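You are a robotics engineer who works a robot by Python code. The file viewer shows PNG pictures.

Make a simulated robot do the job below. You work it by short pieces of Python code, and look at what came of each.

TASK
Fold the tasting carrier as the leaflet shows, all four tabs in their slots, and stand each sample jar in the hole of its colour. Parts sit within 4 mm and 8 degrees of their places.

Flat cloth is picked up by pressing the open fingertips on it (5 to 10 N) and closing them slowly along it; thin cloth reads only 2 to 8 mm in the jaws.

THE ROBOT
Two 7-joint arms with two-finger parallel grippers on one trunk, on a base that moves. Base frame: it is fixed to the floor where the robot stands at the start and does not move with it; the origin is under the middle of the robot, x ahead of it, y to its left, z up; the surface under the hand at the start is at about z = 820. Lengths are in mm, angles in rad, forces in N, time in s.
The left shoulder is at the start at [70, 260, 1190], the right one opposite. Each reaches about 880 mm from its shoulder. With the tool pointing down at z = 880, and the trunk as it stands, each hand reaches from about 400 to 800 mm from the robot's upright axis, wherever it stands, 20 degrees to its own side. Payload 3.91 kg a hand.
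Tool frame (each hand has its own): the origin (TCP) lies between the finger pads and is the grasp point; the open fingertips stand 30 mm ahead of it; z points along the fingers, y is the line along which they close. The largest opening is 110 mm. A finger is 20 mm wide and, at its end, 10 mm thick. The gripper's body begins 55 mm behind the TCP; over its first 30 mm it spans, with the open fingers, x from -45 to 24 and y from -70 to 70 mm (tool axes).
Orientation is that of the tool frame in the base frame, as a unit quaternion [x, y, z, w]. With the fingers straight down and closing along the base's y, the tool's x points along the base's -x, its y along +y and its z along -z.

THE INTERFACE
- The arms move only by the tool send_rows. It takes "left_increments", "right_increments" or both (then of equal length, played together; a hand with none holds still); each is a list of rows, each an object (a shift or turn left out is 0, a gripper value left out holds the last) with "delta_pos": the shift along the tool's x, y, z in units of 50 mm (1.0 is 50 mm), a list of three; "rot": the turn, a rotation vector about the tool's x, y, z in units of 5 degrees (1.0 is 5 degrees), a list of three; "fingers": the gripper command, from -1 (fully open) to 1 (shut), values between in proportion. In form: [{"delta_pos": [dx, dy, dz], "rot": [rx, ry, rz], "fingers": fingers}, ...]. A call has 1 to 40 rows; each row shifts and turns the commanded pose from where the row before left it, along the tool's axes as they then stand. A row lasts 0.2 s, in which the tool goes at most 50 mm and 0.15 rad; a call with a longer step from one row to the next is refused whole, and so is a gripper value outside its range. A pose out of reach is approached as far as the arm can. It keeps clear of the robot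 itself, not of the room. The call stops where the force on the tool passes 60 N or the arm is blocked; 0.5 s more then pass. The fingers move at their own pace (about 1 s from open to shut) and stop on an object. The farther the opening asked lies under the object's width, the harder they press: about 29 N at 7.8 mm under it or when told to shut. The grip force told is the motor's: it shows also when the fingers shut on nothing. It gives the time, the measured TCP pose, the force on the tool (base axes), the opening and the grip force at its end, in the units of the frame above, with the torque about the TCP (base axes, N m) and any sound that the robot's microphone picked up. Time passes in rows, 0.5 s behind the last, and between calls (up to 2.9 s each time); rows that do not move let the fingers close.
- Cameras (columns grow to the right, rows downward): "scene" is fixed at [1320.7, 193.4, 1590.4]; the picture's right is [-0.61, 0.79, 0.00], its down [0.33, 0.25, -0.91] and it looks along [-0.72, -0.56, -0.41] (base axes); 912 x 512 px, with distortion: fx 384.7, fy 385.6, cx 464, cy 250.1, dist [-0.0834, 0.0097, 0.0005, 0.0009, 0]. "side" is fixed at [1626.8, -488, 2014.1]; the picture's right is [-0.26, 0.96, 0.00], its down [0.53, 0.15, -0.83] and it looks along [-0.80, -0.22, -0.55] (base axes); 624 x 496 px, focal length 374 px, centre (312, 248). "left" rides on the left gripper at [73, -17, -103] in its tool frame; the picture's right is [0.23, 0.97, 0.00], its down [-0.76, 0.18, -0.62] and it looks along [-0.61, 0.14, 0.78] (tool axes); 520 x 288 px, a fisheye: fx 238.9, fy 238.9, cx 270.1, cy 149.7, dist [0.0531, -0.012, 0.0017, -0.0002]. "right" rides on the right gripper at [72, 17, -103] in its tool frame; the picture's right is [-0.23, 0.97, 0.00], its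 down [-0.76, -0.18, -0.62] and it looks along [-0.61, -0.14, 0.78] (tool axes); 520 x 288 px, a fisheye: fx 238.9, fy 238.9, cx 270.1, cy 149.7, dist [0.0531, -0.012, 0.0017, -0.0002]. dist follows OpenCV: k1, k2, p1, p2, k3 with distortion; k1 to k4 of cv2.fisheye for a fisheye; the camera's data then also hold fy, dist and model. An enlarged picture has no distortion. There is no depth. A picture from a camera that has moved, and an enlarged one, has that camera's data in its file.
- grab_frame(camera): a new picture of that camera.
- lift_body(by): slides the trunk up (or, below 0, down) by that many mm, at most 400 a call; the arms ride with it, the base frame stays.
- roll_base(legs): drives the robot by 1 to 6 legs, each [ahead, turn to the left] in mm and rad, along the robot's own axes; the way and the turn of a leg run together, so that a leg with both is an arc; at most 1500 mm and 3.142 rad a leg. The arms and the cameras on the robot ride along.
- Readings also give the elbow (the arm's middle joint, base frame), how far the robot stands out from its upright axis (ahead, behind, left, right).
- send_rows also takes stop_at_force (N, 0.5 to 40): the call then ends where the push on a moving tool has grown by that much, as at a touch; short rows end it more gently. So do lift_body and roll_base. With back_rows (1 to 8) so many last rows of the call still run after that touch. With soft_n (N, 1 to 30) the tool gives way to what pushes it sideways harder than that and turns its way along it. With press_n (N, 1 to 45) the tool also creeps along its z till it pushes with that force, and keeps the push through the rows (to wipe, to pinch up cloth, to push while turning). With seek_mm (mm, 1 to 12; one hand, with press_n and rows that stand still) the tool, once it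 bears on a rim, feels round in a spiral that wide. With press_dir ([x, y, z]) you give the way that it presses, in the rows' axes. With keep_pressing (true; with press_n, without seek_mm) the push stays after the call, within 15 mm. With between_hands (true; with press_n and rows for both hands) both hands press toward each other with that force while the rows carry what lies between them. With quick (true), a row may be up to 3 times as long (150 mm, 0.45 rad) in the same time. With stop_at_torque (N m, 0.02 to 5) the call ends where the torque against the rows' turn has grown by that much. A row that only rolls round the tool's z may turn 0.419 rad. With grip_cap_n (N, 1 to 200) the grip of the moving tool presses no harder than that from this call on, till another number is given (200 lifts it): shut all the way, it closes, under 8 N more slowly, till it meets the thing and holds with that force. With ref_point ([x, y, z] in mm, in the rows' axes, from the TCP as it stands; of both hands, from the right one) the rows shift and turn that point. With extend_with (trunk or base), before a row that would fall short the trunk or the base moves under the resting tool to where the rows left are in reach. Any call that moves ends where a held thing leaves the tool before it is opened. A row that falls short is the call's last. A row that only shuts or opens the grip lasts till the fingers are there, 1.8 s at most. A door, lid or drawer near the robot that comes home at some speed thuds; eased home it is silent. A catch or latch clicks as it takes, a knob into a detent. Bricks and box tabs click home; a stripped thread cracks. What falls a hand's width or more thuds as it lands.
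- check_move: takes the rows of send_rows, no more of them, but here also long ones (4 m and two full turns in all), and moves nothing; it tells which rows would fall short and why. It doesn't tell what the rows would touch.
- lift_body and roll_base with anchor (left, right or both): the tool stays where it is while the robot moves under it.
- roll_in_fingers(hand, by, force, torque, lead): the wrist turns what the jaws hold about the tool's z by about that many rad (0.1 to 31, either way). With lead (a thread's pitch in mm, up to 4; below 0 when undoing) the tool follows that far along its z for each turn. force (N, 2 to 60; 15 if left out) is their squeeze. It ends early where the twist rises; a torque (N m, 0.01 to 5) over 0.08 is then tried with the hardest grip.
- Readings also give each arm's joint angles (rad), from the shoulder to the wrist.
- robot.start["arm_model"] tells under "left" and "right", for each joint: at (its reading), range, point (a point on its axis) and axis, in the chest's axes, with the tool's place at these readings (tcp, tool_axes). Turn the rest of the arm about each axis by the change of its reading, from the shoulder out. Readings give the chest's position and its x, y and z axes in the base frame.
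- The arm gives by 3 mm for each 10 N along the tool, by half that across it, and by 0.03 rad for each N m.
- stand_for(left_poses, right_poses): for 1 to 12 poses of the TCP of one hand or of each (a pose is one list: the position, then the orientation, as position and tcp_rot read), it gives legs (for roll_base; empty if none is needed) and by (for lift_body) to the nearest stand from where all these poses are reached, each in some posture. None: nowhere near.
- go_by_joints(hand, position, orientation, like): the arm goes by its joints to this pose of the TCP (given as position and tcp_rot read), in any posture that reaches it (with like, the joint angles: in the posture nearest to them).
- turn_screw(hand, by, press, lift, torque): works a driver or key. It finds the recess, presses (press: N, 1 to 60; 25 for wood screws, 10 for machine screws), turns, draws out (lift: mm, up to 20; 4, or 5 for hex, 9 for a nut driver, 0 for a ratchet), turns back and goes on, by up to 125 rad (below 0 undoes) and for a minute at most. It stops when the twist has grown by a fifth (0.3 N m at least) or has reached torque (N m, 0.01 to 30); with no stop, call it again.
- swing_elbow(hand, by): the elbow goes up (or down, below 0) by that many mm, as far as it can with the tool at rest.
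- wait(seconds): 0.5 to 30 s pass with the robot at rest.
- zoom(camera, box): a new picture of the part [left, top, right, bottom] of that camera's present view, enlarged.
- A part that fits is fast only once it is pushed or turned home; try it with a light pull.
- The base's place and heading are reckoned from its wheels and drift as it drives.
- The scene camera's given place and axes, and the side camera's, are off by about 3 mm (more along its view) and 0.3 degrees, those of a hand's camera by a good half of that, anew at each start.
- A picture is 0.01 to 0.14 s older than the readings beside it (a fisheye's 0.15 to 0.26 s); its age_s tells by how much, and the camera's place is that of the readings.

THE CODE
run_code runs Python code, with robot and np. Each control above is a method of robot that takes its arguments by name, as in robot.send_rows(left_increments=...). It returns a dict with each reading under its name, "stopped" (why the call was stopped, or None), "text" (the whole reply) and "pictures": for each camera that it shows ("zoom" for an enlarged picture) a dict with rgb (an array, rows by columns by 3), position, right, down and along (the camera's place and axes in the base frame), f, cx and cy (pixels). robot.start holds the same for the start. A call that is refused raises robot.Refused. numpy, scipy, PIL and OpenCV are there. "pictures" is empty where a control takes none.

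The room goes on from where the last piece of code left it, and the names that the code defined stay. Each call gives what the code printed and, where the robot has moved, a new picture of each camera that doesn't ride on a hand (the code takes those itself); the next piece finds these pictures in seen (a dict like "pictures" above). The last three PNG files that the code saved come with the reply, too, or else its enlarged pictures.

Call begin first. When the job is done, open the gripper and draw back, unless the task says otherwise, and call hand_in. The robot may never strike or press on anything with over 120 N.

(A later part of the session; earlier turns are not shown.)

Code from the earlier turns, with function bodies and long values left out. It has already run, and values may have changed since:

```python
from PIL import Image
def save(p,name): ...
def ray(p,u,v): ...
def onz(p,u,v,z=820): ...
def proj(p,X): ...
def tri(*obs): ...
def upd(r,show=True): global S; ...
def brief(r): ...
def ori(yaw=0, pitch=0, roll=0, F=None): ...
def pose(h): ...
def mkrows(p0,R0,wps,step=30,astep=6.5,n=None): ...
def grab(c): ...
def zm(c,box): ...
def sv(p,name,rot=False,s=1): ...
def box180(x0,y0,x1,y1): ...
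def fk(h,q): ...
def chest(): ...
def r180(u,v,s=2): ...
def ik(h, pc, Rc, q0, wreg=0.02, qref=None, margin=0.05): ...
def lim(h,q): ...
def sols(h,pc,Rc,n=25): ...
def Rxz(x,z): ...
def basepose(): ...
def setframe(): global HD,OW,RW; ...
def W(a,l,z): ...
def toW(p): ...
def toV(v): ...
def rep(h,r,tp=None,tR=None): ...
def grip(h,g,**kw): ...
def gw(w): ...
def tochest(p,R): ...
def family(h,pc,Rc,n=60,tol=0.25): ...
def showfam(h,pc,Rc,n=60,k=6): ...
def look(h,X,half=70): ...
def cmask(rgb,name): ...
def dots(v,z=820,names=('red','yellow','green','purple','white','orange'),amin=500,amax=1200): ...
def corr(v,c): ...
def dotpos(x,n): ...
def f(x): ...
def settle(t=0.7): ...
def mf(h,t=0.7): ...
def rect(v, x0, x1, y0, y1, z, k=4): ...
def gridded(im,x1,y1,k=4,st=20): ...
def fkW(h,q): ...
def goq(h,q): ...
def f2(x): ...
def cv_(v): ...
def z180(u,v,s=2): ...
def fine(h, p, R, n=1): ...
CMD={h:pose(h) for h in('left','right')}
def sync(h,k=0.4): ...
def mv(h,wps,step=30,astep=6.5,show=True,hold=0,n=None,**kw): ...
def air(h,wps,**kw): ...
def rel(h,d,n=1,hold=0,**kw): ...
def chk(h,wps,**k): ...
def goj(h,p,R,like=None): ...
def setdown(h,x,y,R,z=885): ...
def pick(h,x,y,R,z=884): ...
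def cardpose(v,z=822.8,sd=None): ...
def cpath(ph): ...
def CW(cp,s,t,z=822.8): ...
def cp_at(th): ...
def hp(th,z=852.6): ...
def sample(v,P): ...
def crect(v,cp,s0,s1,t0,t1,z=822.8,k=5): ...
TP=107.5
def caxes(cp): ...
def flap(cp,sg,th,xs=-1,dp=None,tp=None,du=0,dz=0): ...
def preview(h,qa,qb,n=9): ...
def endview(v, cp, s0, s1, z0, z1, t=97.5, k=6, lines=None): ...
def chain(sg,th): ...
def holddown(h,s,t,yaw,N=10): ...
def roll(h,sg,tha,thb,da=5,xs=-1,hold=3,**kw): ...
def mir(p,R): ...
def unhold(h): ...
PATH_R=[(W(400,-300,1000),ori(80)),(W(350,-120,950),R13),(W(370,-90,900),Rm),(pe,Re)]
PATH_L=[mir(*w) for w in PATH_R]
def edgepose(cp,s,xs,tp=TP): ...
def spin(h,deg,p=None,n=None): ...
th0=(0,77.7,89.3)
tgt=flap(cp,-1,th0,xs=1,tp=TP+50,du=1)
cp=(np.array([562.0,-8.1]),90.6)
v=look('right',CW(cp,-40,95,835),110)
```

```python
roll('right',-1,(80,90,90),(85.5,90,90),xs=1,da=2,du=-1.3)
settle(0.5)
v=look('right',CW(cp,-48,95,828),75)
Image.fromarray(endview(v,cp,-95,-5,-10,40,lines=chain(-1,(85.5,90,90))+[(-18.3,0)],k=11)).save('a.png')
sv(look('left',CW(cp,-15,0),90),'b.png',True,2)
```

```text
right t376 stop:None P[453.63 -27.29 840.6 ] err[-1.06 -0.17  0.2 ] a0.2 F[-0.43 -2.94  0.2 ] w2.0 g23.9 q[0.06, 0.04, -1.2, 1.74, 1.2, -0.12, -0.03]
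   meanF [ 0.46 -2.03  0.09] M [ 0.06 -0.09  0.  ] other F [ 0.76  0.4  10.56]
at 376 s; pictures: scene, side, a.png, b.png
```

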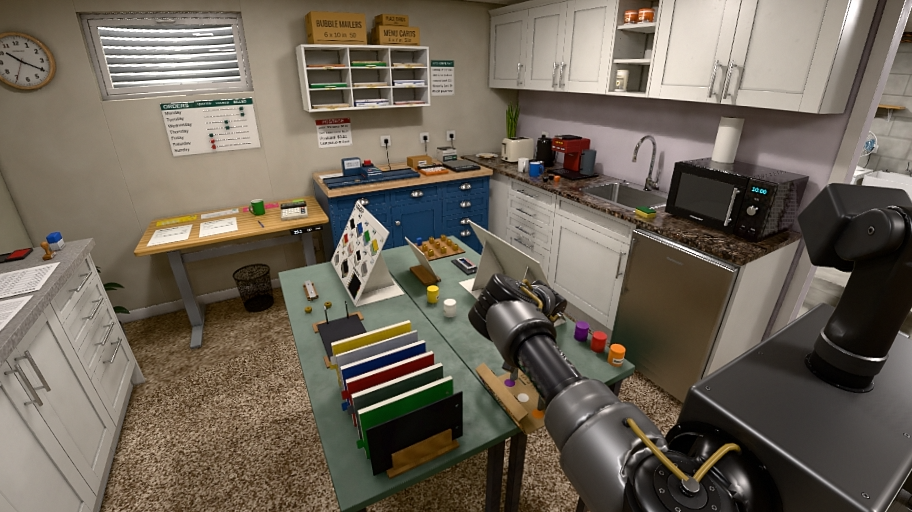

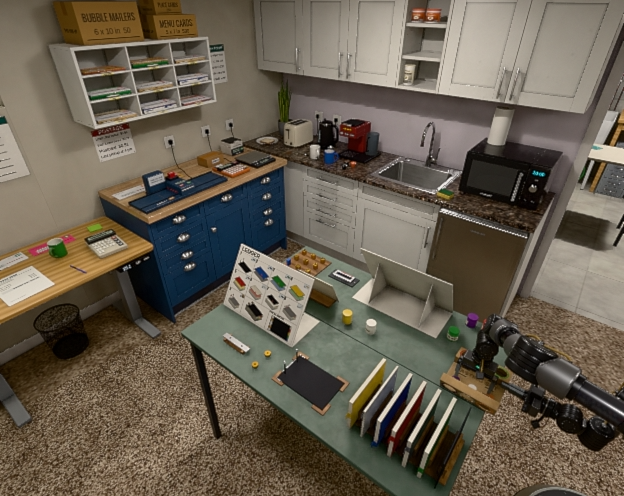

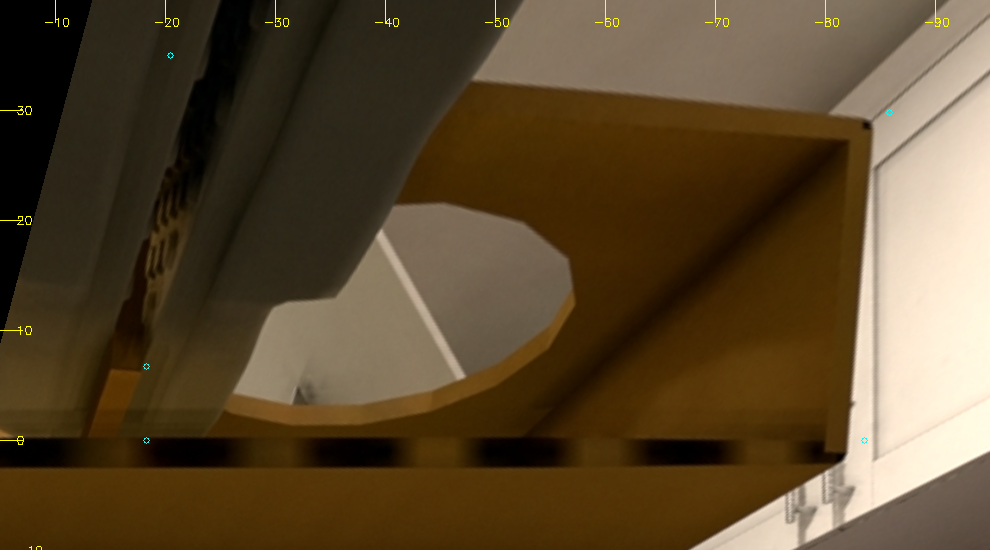

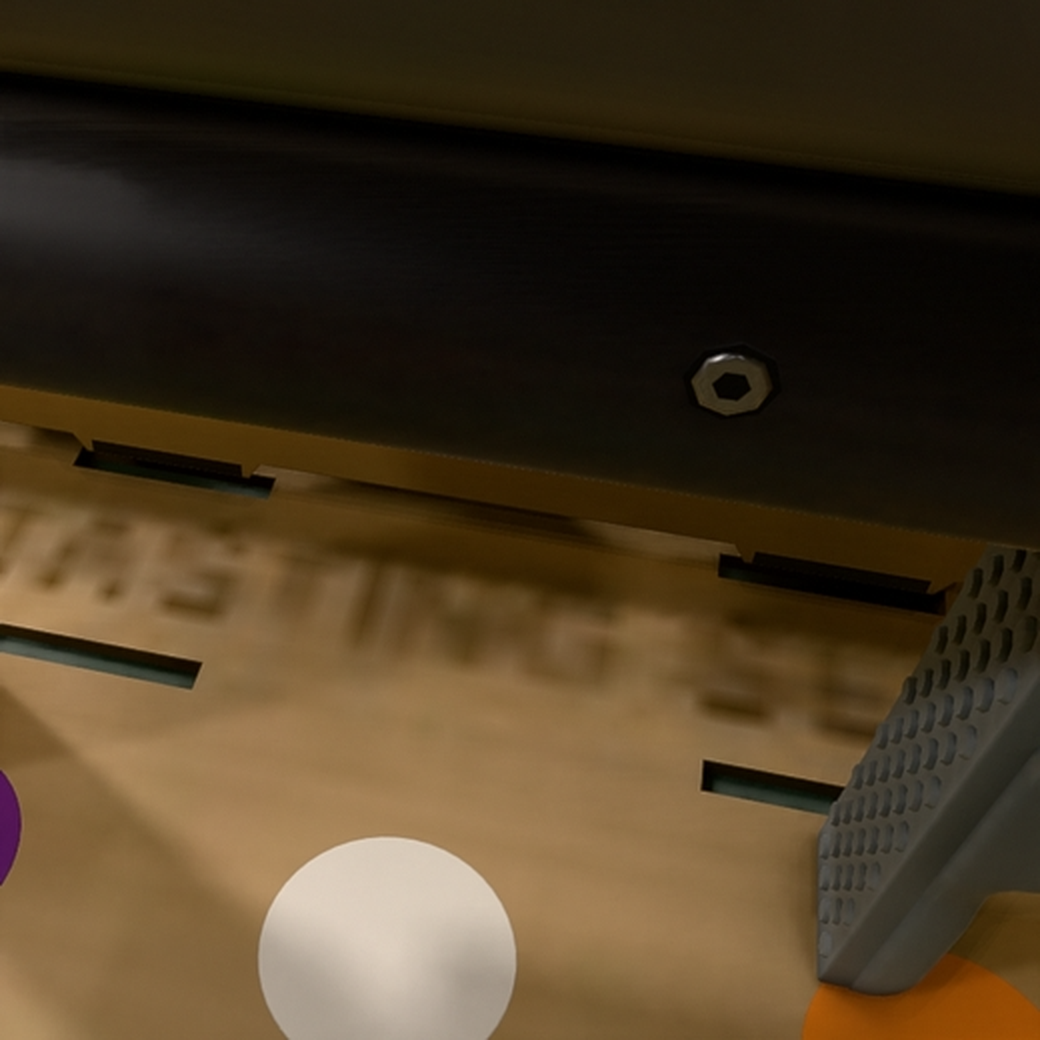

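```python
for a,b in((85.5,87.5),(87.5,89),(89,90)):
    r=roll('right',-1,(a,90,90),(b,90,90),xs=1,da=0.7,du=-1.9)
settle(0.5)
v=look('right',CW(cp,-48,95,828),75)
Image.fromarray(endview(v,cp,-95,-5,-10,40,lines=chain(-1,(90,90,90))+[(-18.3,0)],k=11)).save('a.png')
sv(look('left',CW(cp,-15,0),90),'b.png',True,2)
```

```text
right t378 stop:None P[454.98 -26.13 838.3 ] err[ 0.3  -0.24  0.15] a0.1 F[-1.97 -2.2  -0.3 ] w2.0 g23.9 q[0.06, 0.04, -1.2, 1.73, 1.2, -0.12, -0.06]
   meanF [-1.63 -1.12  0.35] M [-0.01 -0.13  0.01] other F [ 1.46  0.25 10.15]
right t379 stop:None P[453.7  -25.72 838.  ] err[-0.98 -0.24  1.56] a0.3 F[-0.93 -2.07 -0.1 ] w2.0 g24.1 q[0.06, 0.04, -1.2, 1.72, 1.2, -0.11, -0.08]
   meanF [ 0.09 -1.58  0.14] M [0.03 0.18 0.03] other F [ 0.48  0.58 10.32]
right t380 stop:None P[455.99 -26.67 835.9 ] err[ 1.31 -1.44  0.6 ] a0.4 F[-2.31 -0.71  0.1 ] w2.0 g24.4 q[0.06, 0.04, -1.2, 1.71, 1.2, -0.11, -0.09]
    ['heard: click, click']
   meanF [-1.98 -1.55  0.59] M [ 0.06 -0.08  0.02] other F [1.34 0.59 9.82]
at 380 s; pictures: scene, side, a.png, b.png
```

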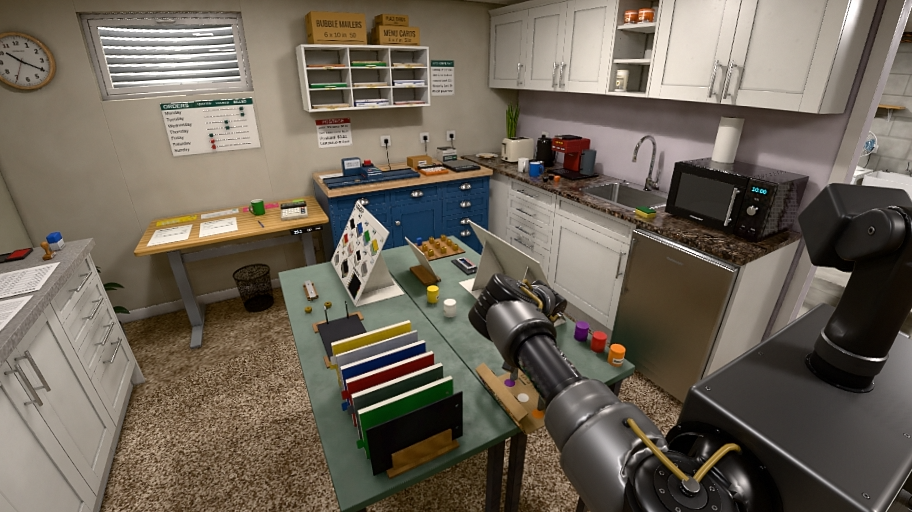

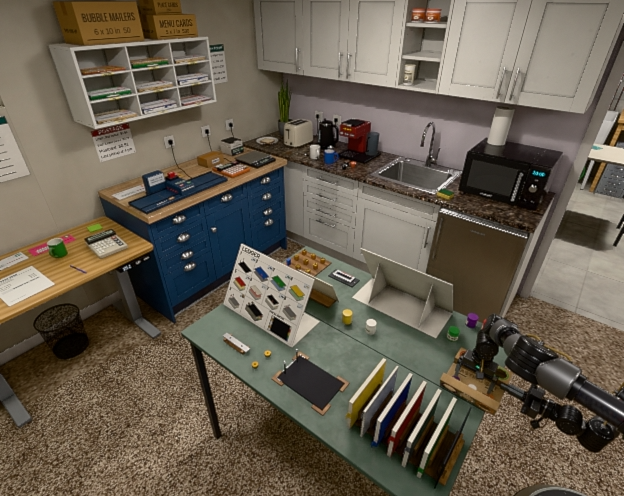

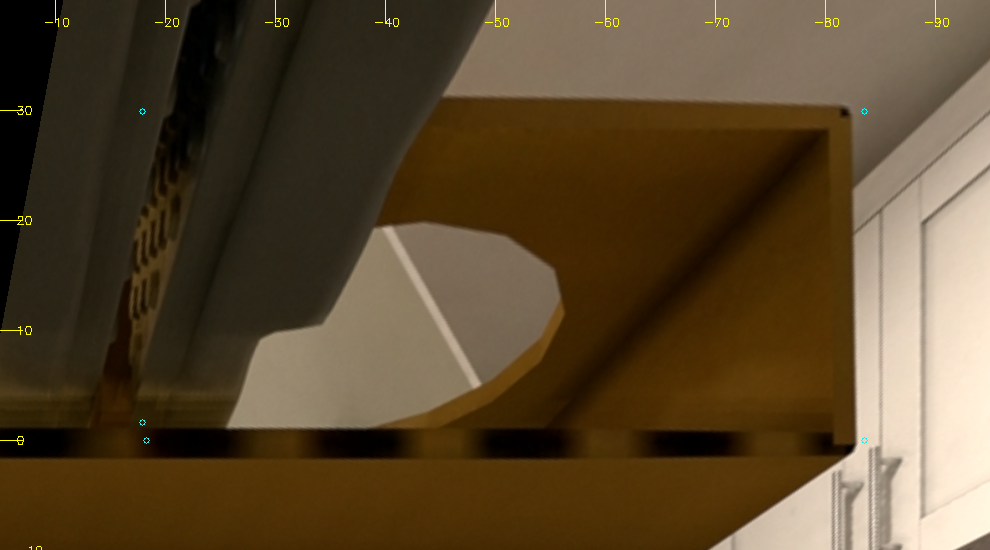

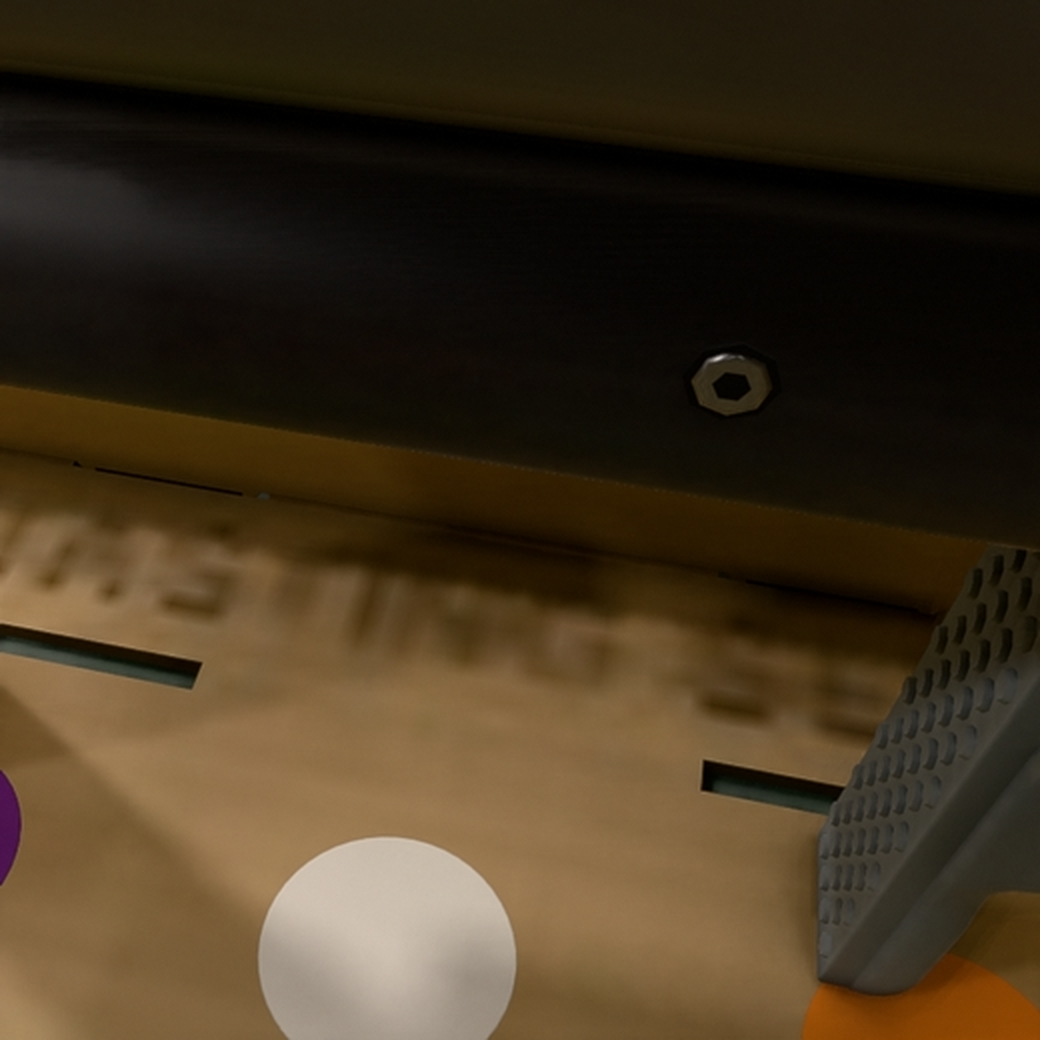

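```python
r=roll('right',-1,(90,90,90),(90,90,90),xs=1,du=-1.4,dz=-1.5)
r=roll('right',-1,(90,90,90),(90,90,90),xs=1,du=-1.4,dz=0)
grip('right',gw(14))
air('right',[flap(cp,-1,(90,90,90),xs=1,tp=TP+50,du=-1.4)],step=6); settle(1.5)
v=look('right',CW(cp,-48,95,828),60)
Image.fromarray(endview(v,cp,-95,-5,-10,40,lines=chain(-1,(90,90,90))+[(-18.3,0)],k=11)).save('a.png')
sv(look('left',CW(cp,-15,0),90),'b.png',True,2)
```

```text
right t381 stop:None P[454.75 -25.14 834.7 ] err[0.07 0.59 0.9 ] a0.1 F[-2.63 -1.95  2.4 ] w2.0 g23.9 q[0.06, 0.04, -1.2, 1.71, 1.2, -0.11, -0.09]
   meanF [-2.07 -1.8   2.73] M [-0.09 -0.07  0.03] other F [1.87 0.21 9.9 ]
right t382 stop:None P[454.8  -25.01 834.7 ] err[ 0.12  0.72 -0.6 ] a0.3 F[-3.19 -1.44  1.7 ] w2.0 g24.2 q[0.06, 0.04, -1.2, 1.71, 1.2, -0.11, -0.09]
   meanF [-2.12 -1.8   1.88] M [-0.11 -0.07 -0.02] other F [ 1.29  0.68 10.32]
right t383 stop:None P[455.32 -24.22 834.5 ] F[0.41 0.07 0.1 ] w14.1 g0.0 q[0.06, 0.04, -1.2, 1.71, 1.2, -0.11, -0.09]
right t385 stop:None P[404.9  -25.96 835.8 ] err[0.22 0.29 0.5 ] a0.2 F[ 0.75  0.78 -0.6 ] w14.1 g0.0 q[-0.06, 0.05, -1.23, 1.8, 1.22, -0.02, -0.17]
at 387 s; pictures: scene, side, a.png, b.png
```

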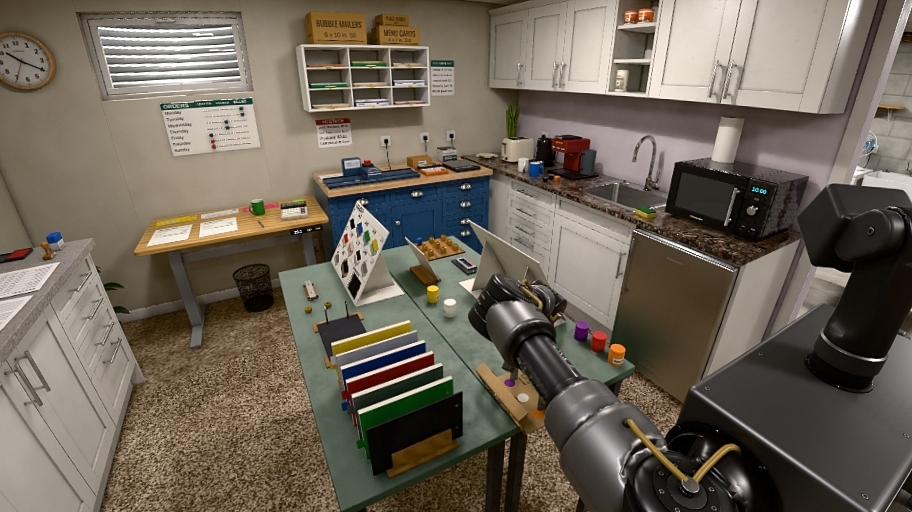

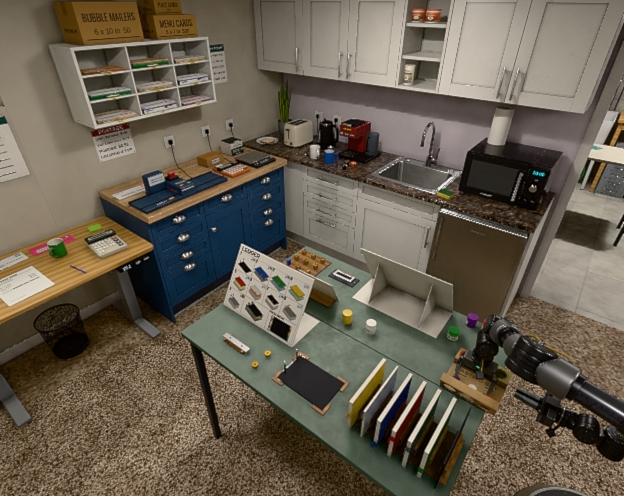

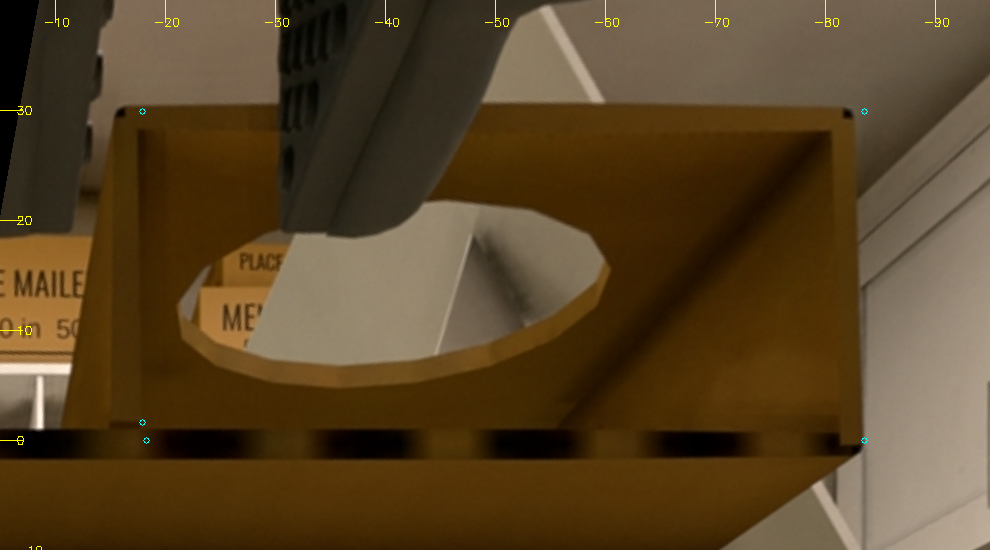

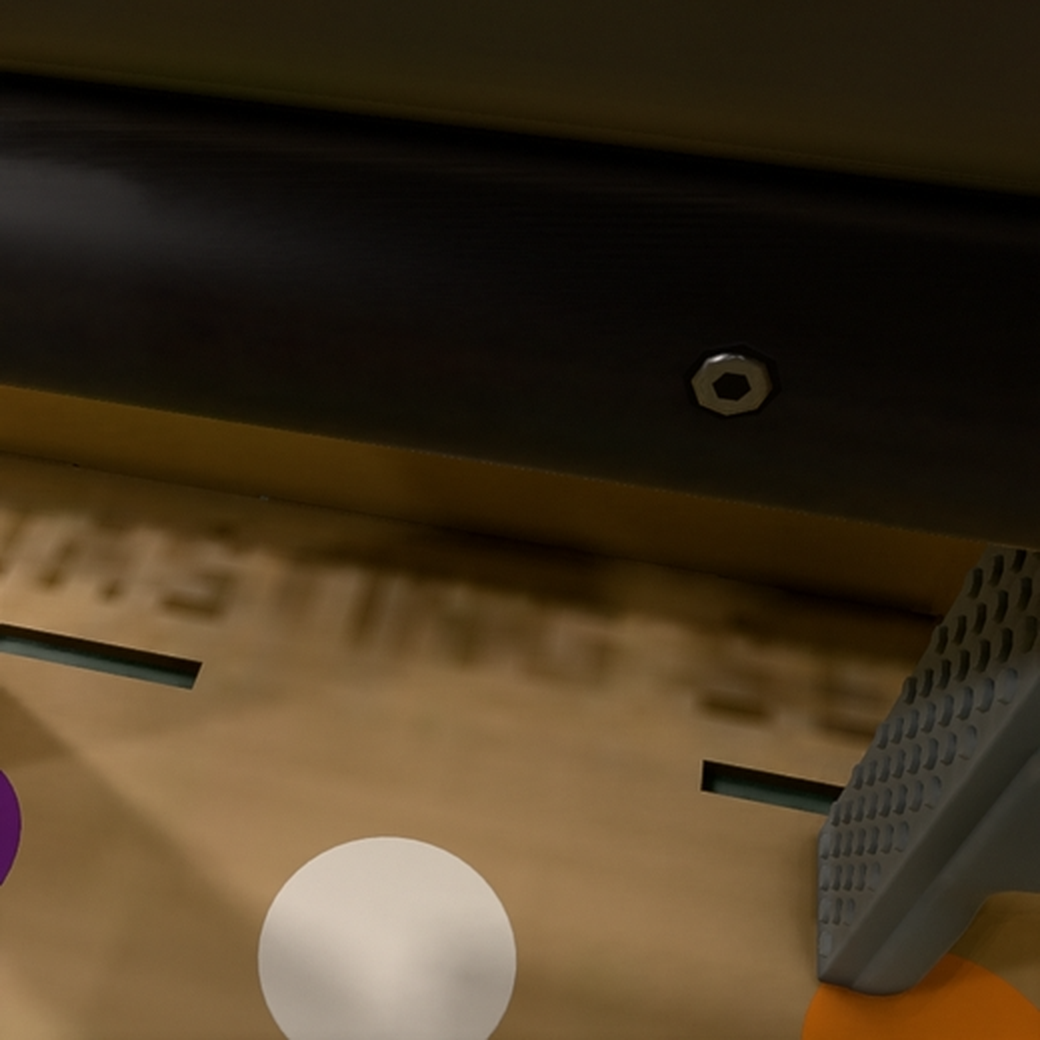

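```python
cp=(np.array([562.0,-6.8]),90.6)
thL=(0,66.5,91)
pre=flap(cp,1,thL,xs=-1,tp=TP+40)
print(toW(pre[0]))
showfam('right',*tochest(*pre),n=40,k=3)
showfam('right',*tochest(*flap(cp,1,thL,xs=-1)),n=40,k=3)
path=[pre,flap(cp,1,thL,xs=-1)]+[flap(cp,1,t,xs=-1) for t in[(0,120,100),(30,90,90),(60,90,90),(90,90,90)]]
print(chk('right',path,step=100,astep=15)['text'])
```

```text
[413.2  116.42 887.68]
   right [-0.11, -0.36, -1.14, 1.56, 1.1, 0.1, 0.83] elb [  46.41  -99.52 -343.37] minlim 0.04
   right [0.12, -0.3, -1.43, 1.48, 1.45, -0.11, 0.97] elb [ 117.03 -117.16 -348.68] minlim 0.02
   right [0.21, -0.31, -1.39, 1.41, 1.41, -0.18, 1.03] elb [ 148.62 -115.92 -342.41] minlim 0.05
   right [-0.0, -0.37, -1.1, 1.48, 1.09, 0.04, 0.88] elb [  83.21  -96.64 -342.56] minlim 0.03
right hand would fall short: row 3, 4, 5, 6, 7, 8, 9, 10, 11, 12, 13 (row 3: the arm would meet the robot's body; short by 15.0 mm and 0.122 rad; another posture of the arm reaches the last pose; with extend_with the robot looks for a place from which the rows are in reach)
at 387 s; pictures: scene, side
```

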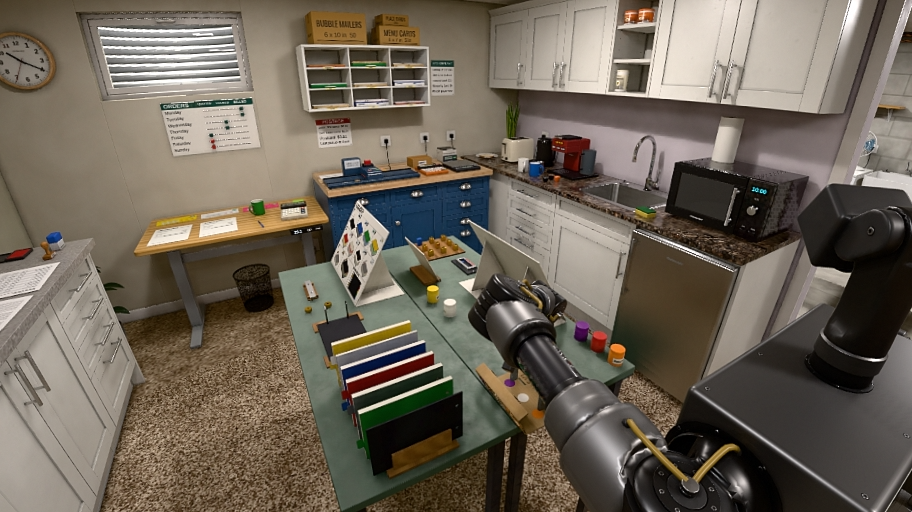

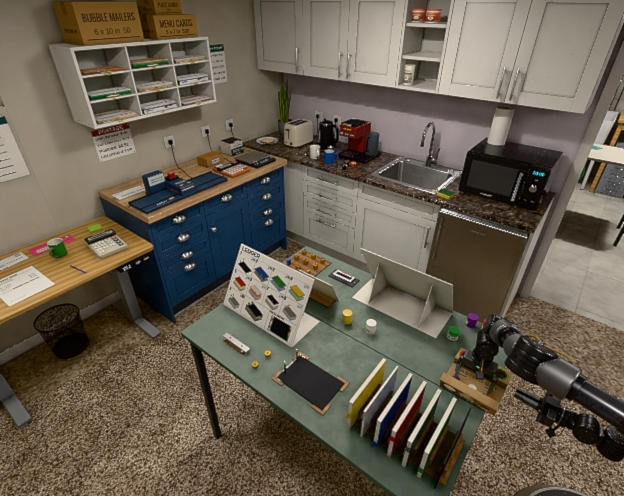

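```python
air('right',[(W(390,-180,860),CMD['right'][1])],show=False)
air('right',[PATH_R[3]])
air('right',PATH_R[2::-1],step=30,astep=6)
unhold('left'); rel('left',[0,0,70],4)
air('left',[(W(520,80,1000),ori(272)),(W(420,180,1010),ori(275)),PATH_L[0]+(gw(26),)])
air('left',PATH_L[1:],step=30,astep=6)
air('right',[(W(450,-200,1010),ori(85),-1),(W(562,-60,980),ori(90))]); settle(0.5)
vr=look('right',W(562,-20,835),110); cardpose(vr); sv(vr,'a.png',True,2)
```

```text
right t392 stop:None P[ 386.22 -265.96  882.  ] err[-1.58  0.15  0.89] a0.2 F[-0.03 -0.67  1.2 ] w14.1 g0.1 q[-0.19, 0.7, -1.06, 2.28, 1.17, -0.13, 1.64]
right t400 stop:None P[ 398.97 -300.14 1001.6 ] err[-1.03 -0.14  1.6 ] a0.3 F[0.34 0.7  0.8 ] w14.1 g0.1 q[1.98, 0.84, -1.9, 2.34, -1.37, 0.18, 1.64]
left t405 stop:None P[ 400.57  299.3  1001.3 ] err[ 0.57 -0.7   1.3 ] a0.5 F[ 0.63  1.27 -0.3 ] w26.4 g0.1 q[2.09, 0.8, -2.06, 2.33, -1.25, 0.19, 1.65]
left t413 stop:None P[387.11 267.8  883.  ] err[-0.69  1.7   1.89] a0.2 F[-0.61  0.38 -0.1 ] w26.4 g0.1 q[-0.1, 0.73, -1.19, 2.28, 1.27, -0.14, 1.63]
right t417 stop:None P[561.52 -59.67 980.  ] err[-0.48  0.33  0.  ] a0.1 F[ 0.44 -0.24 -0.5 ] w110.2 g0.0 q[1.89, 0.06, -2.02, 1.44, -1.18, 0.37, 1.38]
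card [563.58  -8.59] heading 90.42 ['purple', 'white', 'orange'] scale 0.997
at 417 s; pictures: scene, side, a.png
```

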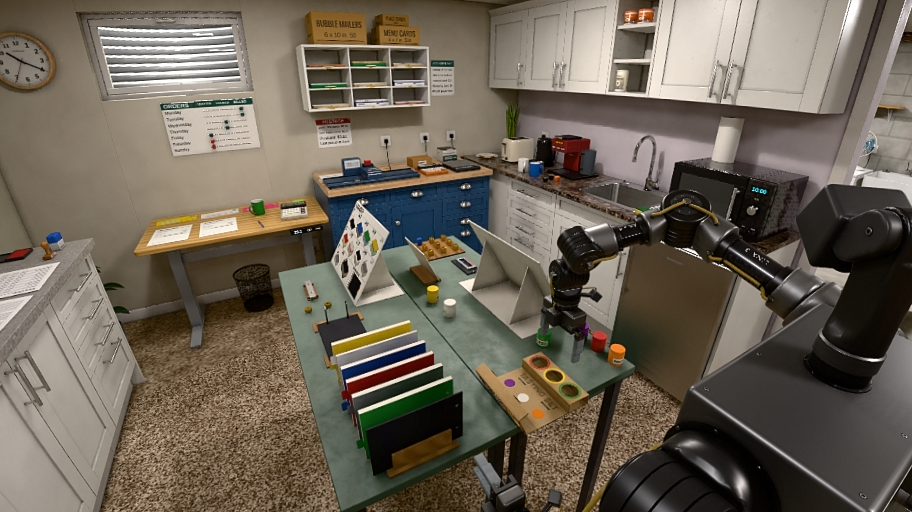

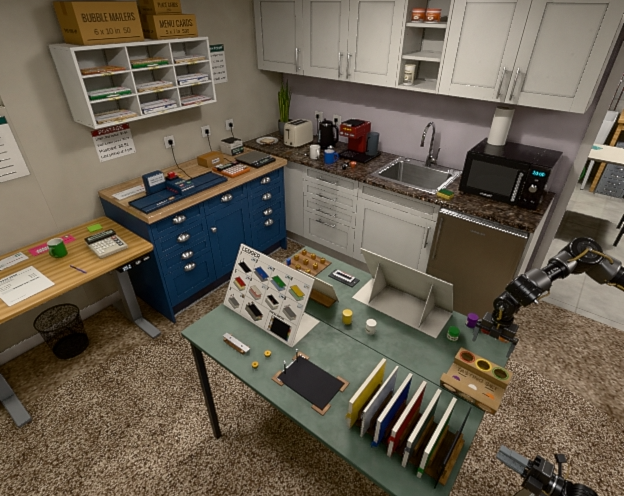

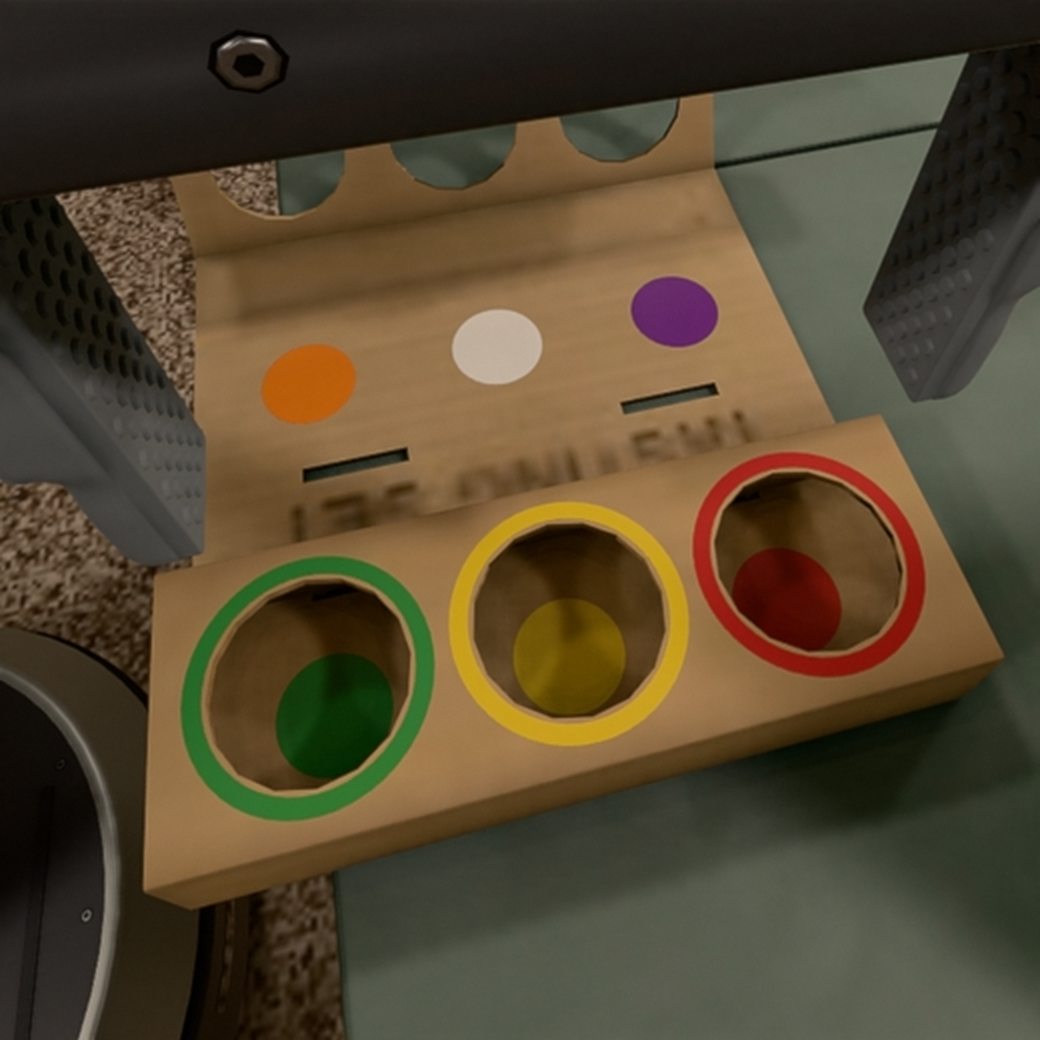

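```python
cp=(np.array([562.6,-7.5]),90.5)
air('right',[(CW(cp,-50.8,-4,900),ori(90.5),gw(100))],step=20)
r=mv('right',[(CW(cp,-50.8,-4,857),ori(90.5))],step=4,stop_at_force=4,hold=2)
if not r['stopped']:
    r=upd(robot.send_rows(right_increments=[{}]*6,press_n=10,keep_pressing=True),False); rep('right',r); CMD['right']=pose('right')
air('left',[flap(cp,1,thL,xs=1,tp=TP+50)],step=20); settle(0.7)
v=look('left',CW(cp,105,95,860),80)
Image.fromarray(endview(v,cp,50,170,-15,95,lines=chain(1,thL),k=8)).save('a.png')
```

```text
right t418 stop:None P[566.49 -57.32 900.3 ] err[-0.55  0.94  0.3 ] a0.2 F[0.34 0.7  0.3 ] w99.6 g0.1 q[1.74, 0.04, -2.07, 1.37, -1.11, 0.26, 1.34]
right t421 stop:None P[567.16 -57.58 856.4 ] err[ 0.11  0.69 -0.6 ] a0.2 F[-0.21 -0.75  0.  ] w99.6 g0.0 q[1.66, 0.01, -2.12, 1.31, -1.05, 0.22, 1.32]
right t423 stop:None P[566.13 -57.49 852.8 ] F[0.38 0.61 8.8 ] w99.6 g0.0 q[1.65, 0.01, -2.12, 1.3, -1.05, 0.22, 1.32]
left t425 stop:None P[402.85 115.34 889.6 ] err[-1.17 -0.56  1.92] a0.1 F[ 0.46  0.21 -0.4 ] w26.4 g0.1 q[-0.09, 0.23, -1.17, 2.15, 1.21, -0.13, 1.66]
at 426 s; pictures: scene, side, a.png
```

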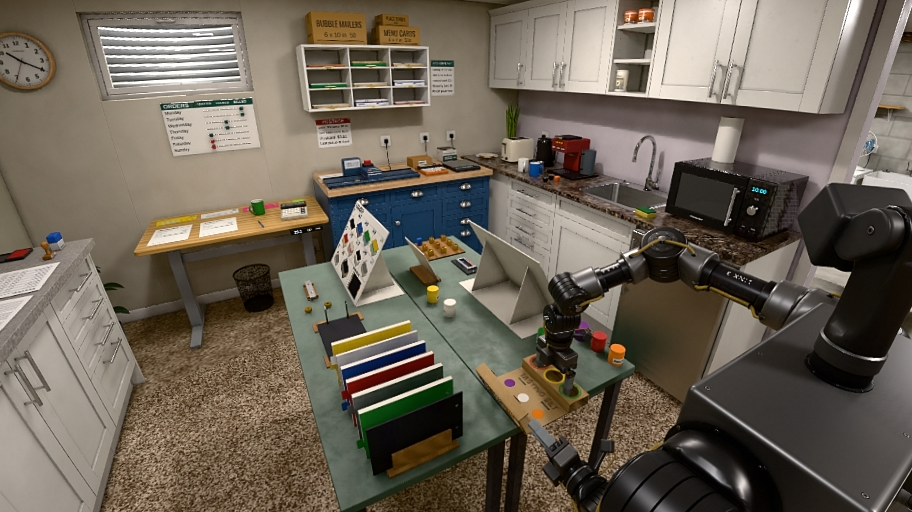

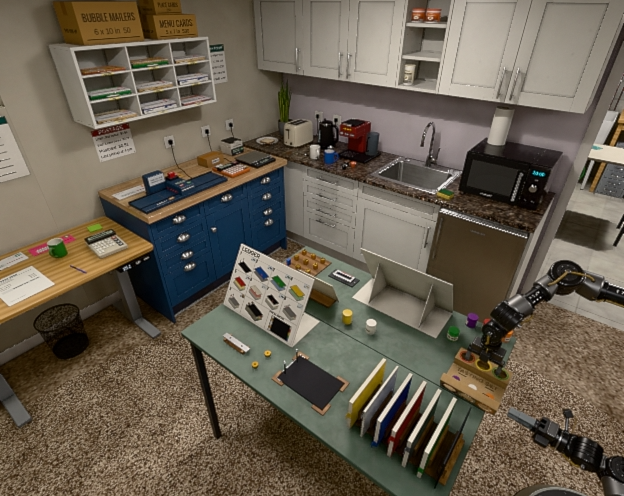

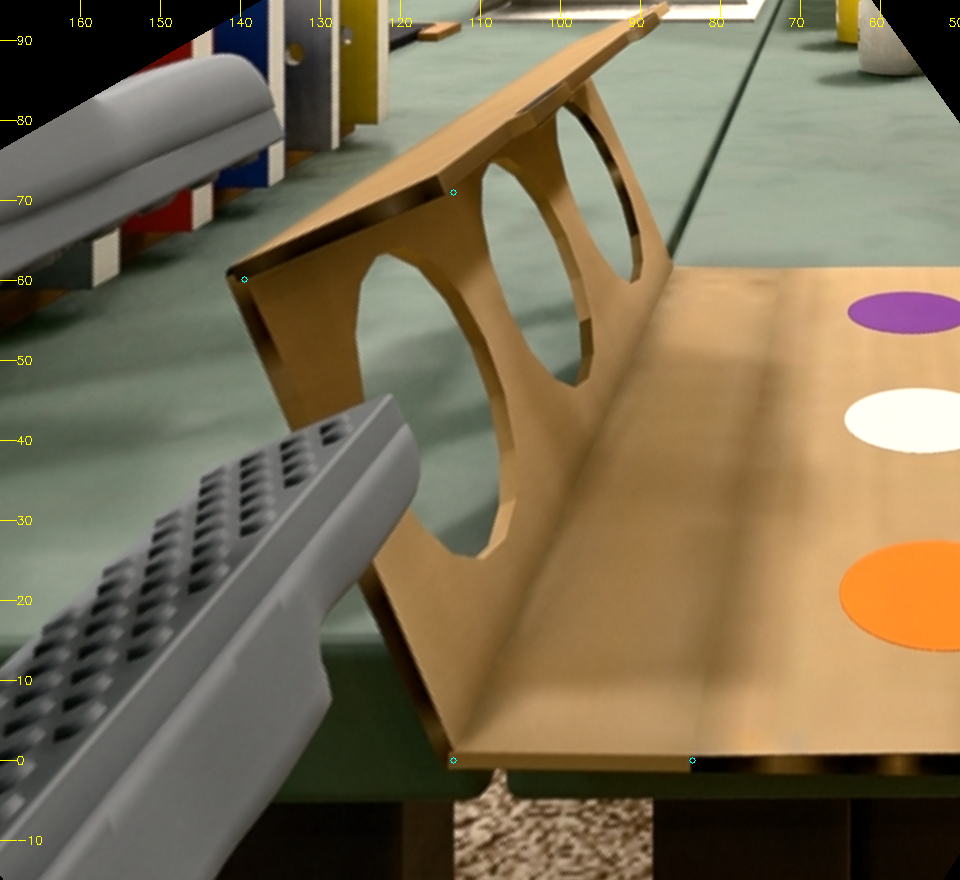

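```python
thL=(0,66,90.4)
air('left',[flap(cp,1,thL,xs=1,tp=TP+15)],step=10,show=False); air('left',[flap(cp,1,thL,xs=1)],step=4)
grip('left',1); print(mf('left'))
roll('left',1,thL,(0,90,98),xs=1,da=4,dz=1)
roll('left',1,(0,90,98),(0,120,100),xs=1,da=4,dz=1)
roll('left',1,(0,120,100),(30,92,92),xs=1,da=4,dz=0.5)
roll('left',1,(30,92,92),(60,90,90),xs=1,da=4)
roll('left',1,(60,90,90),(83,90,90),xs=1,da=4,du=-0.7)
settle(0.5)
v=look('left',CW(cp,45,95,830),85)
Image.fromarray(endview(v,cp,0,95,-10,45,lines=chain(1,(83,90,90))+[(18.3,0)],k=11)).save('a.png')
```

```text
left t428 stop:None P[455.08 118.66 886.5 ] err[ 1.07  1.68 -1.23] a0.2 F[ 1.07 -0.18 -0.4 ] w26.4 g0.0 q[0.03, 0.23, -1.11, 2.06, 1.18, -0.23, 1.77]
left t429 stop:None P[455.25 117.31 887.4 ] F[-0.4   1.14  3.3 ] w1.8 g29.0 q[0.03, 0.23, -1.11, 2.06, 1.18, -0.23, 1.76]
[-0.04  1.16  2.6 ]
left t432 stop:None P[453.72  87.56 883.8 ] err[-0.53 -1.55 -1.97] a0.3 F[ 1.21 -0.    3.3 ] w1.8 g29.3 q[0.05, 0.16, -1.16, 2.0, 1.22, -0.21, 1.19]
   meanF [1.97 0.25 3.08] M [0.05 0.02 0.22] other F [1.08 0.52 8.78]
left t435 stop:None P[455.41  58.71 869.  ] err[ 0.9  -1.19  0.07] a0.4 F[-0.1   0.94  0.1 ] w1.8 g28.9 q[0.05, 0.09, -1.16, 1.88, 1.21, -0.17, 0.67]
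   meanF [0.57 0.63 0.27] M [-0.05 -0.09  0.04] other F [0.7  0.34 9.06]
left t437 stop:None P[455.71  51.94 883.5 ] err[ 1.14 -0.98 -0.03] a0.4 F[ 0.29  2.76 -0.1 ] w1.8 g29.0 q[0.04, 0.06, -1.15, 1.92, 1.2, -0.18, 0.71]
   meanF [0.37 2.49 0.  ] M [-0.05 -0.    0.22] other F [-0.94 -2.46 10.89]
left t439 stop:None P[455.27  26.85 864.8 ] err[ 0.46  1.65 -1.44] a0.3 F[-0.54  4.36 -0.3 ] w1.8 g28.8 q[0.04, 0.0, -1.16, 1.8, 1.2, -0.13, 0.31]
   meanF [-0.37  5.4   0.04] M [-0.08 -0.05  0.27] other F [-1.34 -2.57  9.22]
left t441 stop:None P[454.48  13.23 842.7 ] err[-0.45  2.29 -0.49] a0.7 F[0.78 2.65 0.8 ] w1.8 g28.8 q[0.06, -0.03, -1.19, 1.68, 1.22, -0.09, -0.01]
   meanF [0.21 4.4  0.16] M [-0.06 -0.11  0.41] other F [ 0.45 -3.98  8.5 ]
at 442 s; pictures: scene, side, a.png
```

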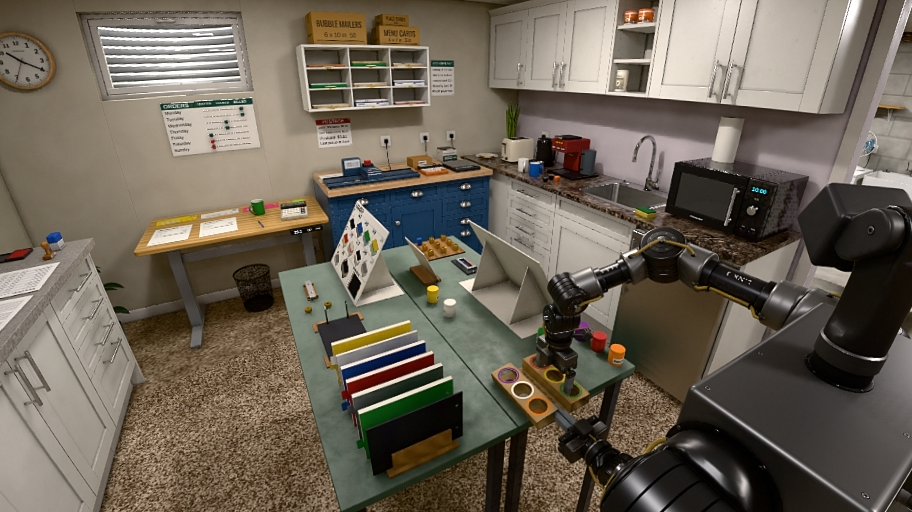

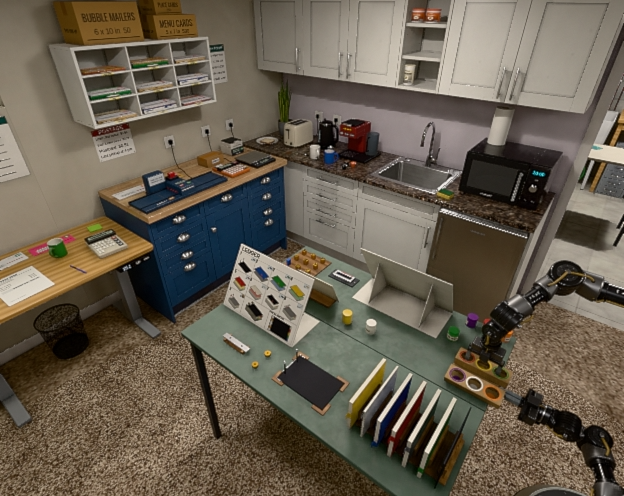

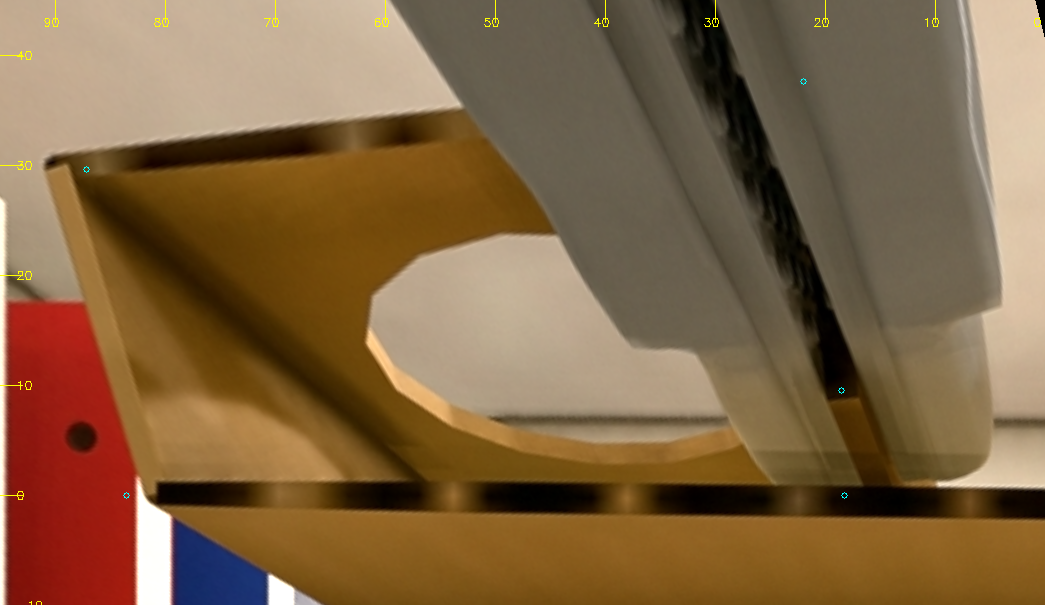

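```python
r=upd(robot.send_rows(right_increments=[{}]*6,press_n=20,keep_pressing=True),False); rep('right',r); CMD['right']=pose('right')
roll('left',1,(83,90,90),(84.5,90,90),xs=1,da=0.4,du=-4.5)
settle(0.5)
v=look('left',CW(cp,40,95,830),90)
Image.fromarray(endview(v,cp,-5,90,-10,45,lines=chain(1,(84.5,90,90))+[(18.3,0)],k=11)).save('a.png')
sv(zm('scene',[485,345,595,430]),'b.png')
```

```text
right t443 stop:None P[566.43 -58.89 851.9 ] F[-0.88 -3.9  18.8 ] w99.6 g0.0 q[1.65, 0.01, -2.12, 1.3, -1.06, 0.22, 1.31]
left t445 stop:None P[455.39   6.84 840.7 ] err[ 0.41  0.24 -0.82] a0.9 F[1.56 4.32 0.6 ] w1.8 g28.7 q[0.06, -0.04, -1.19, 1.66, 1.22, -0.09, -0.02]
   meanF [ 0.97  4.33 -0.03] M [-0.08 -0.05  0.36] other F [-0.76 -4.26 20.18]
at 445 s; pictures: scene, side, a.png, b.png
```

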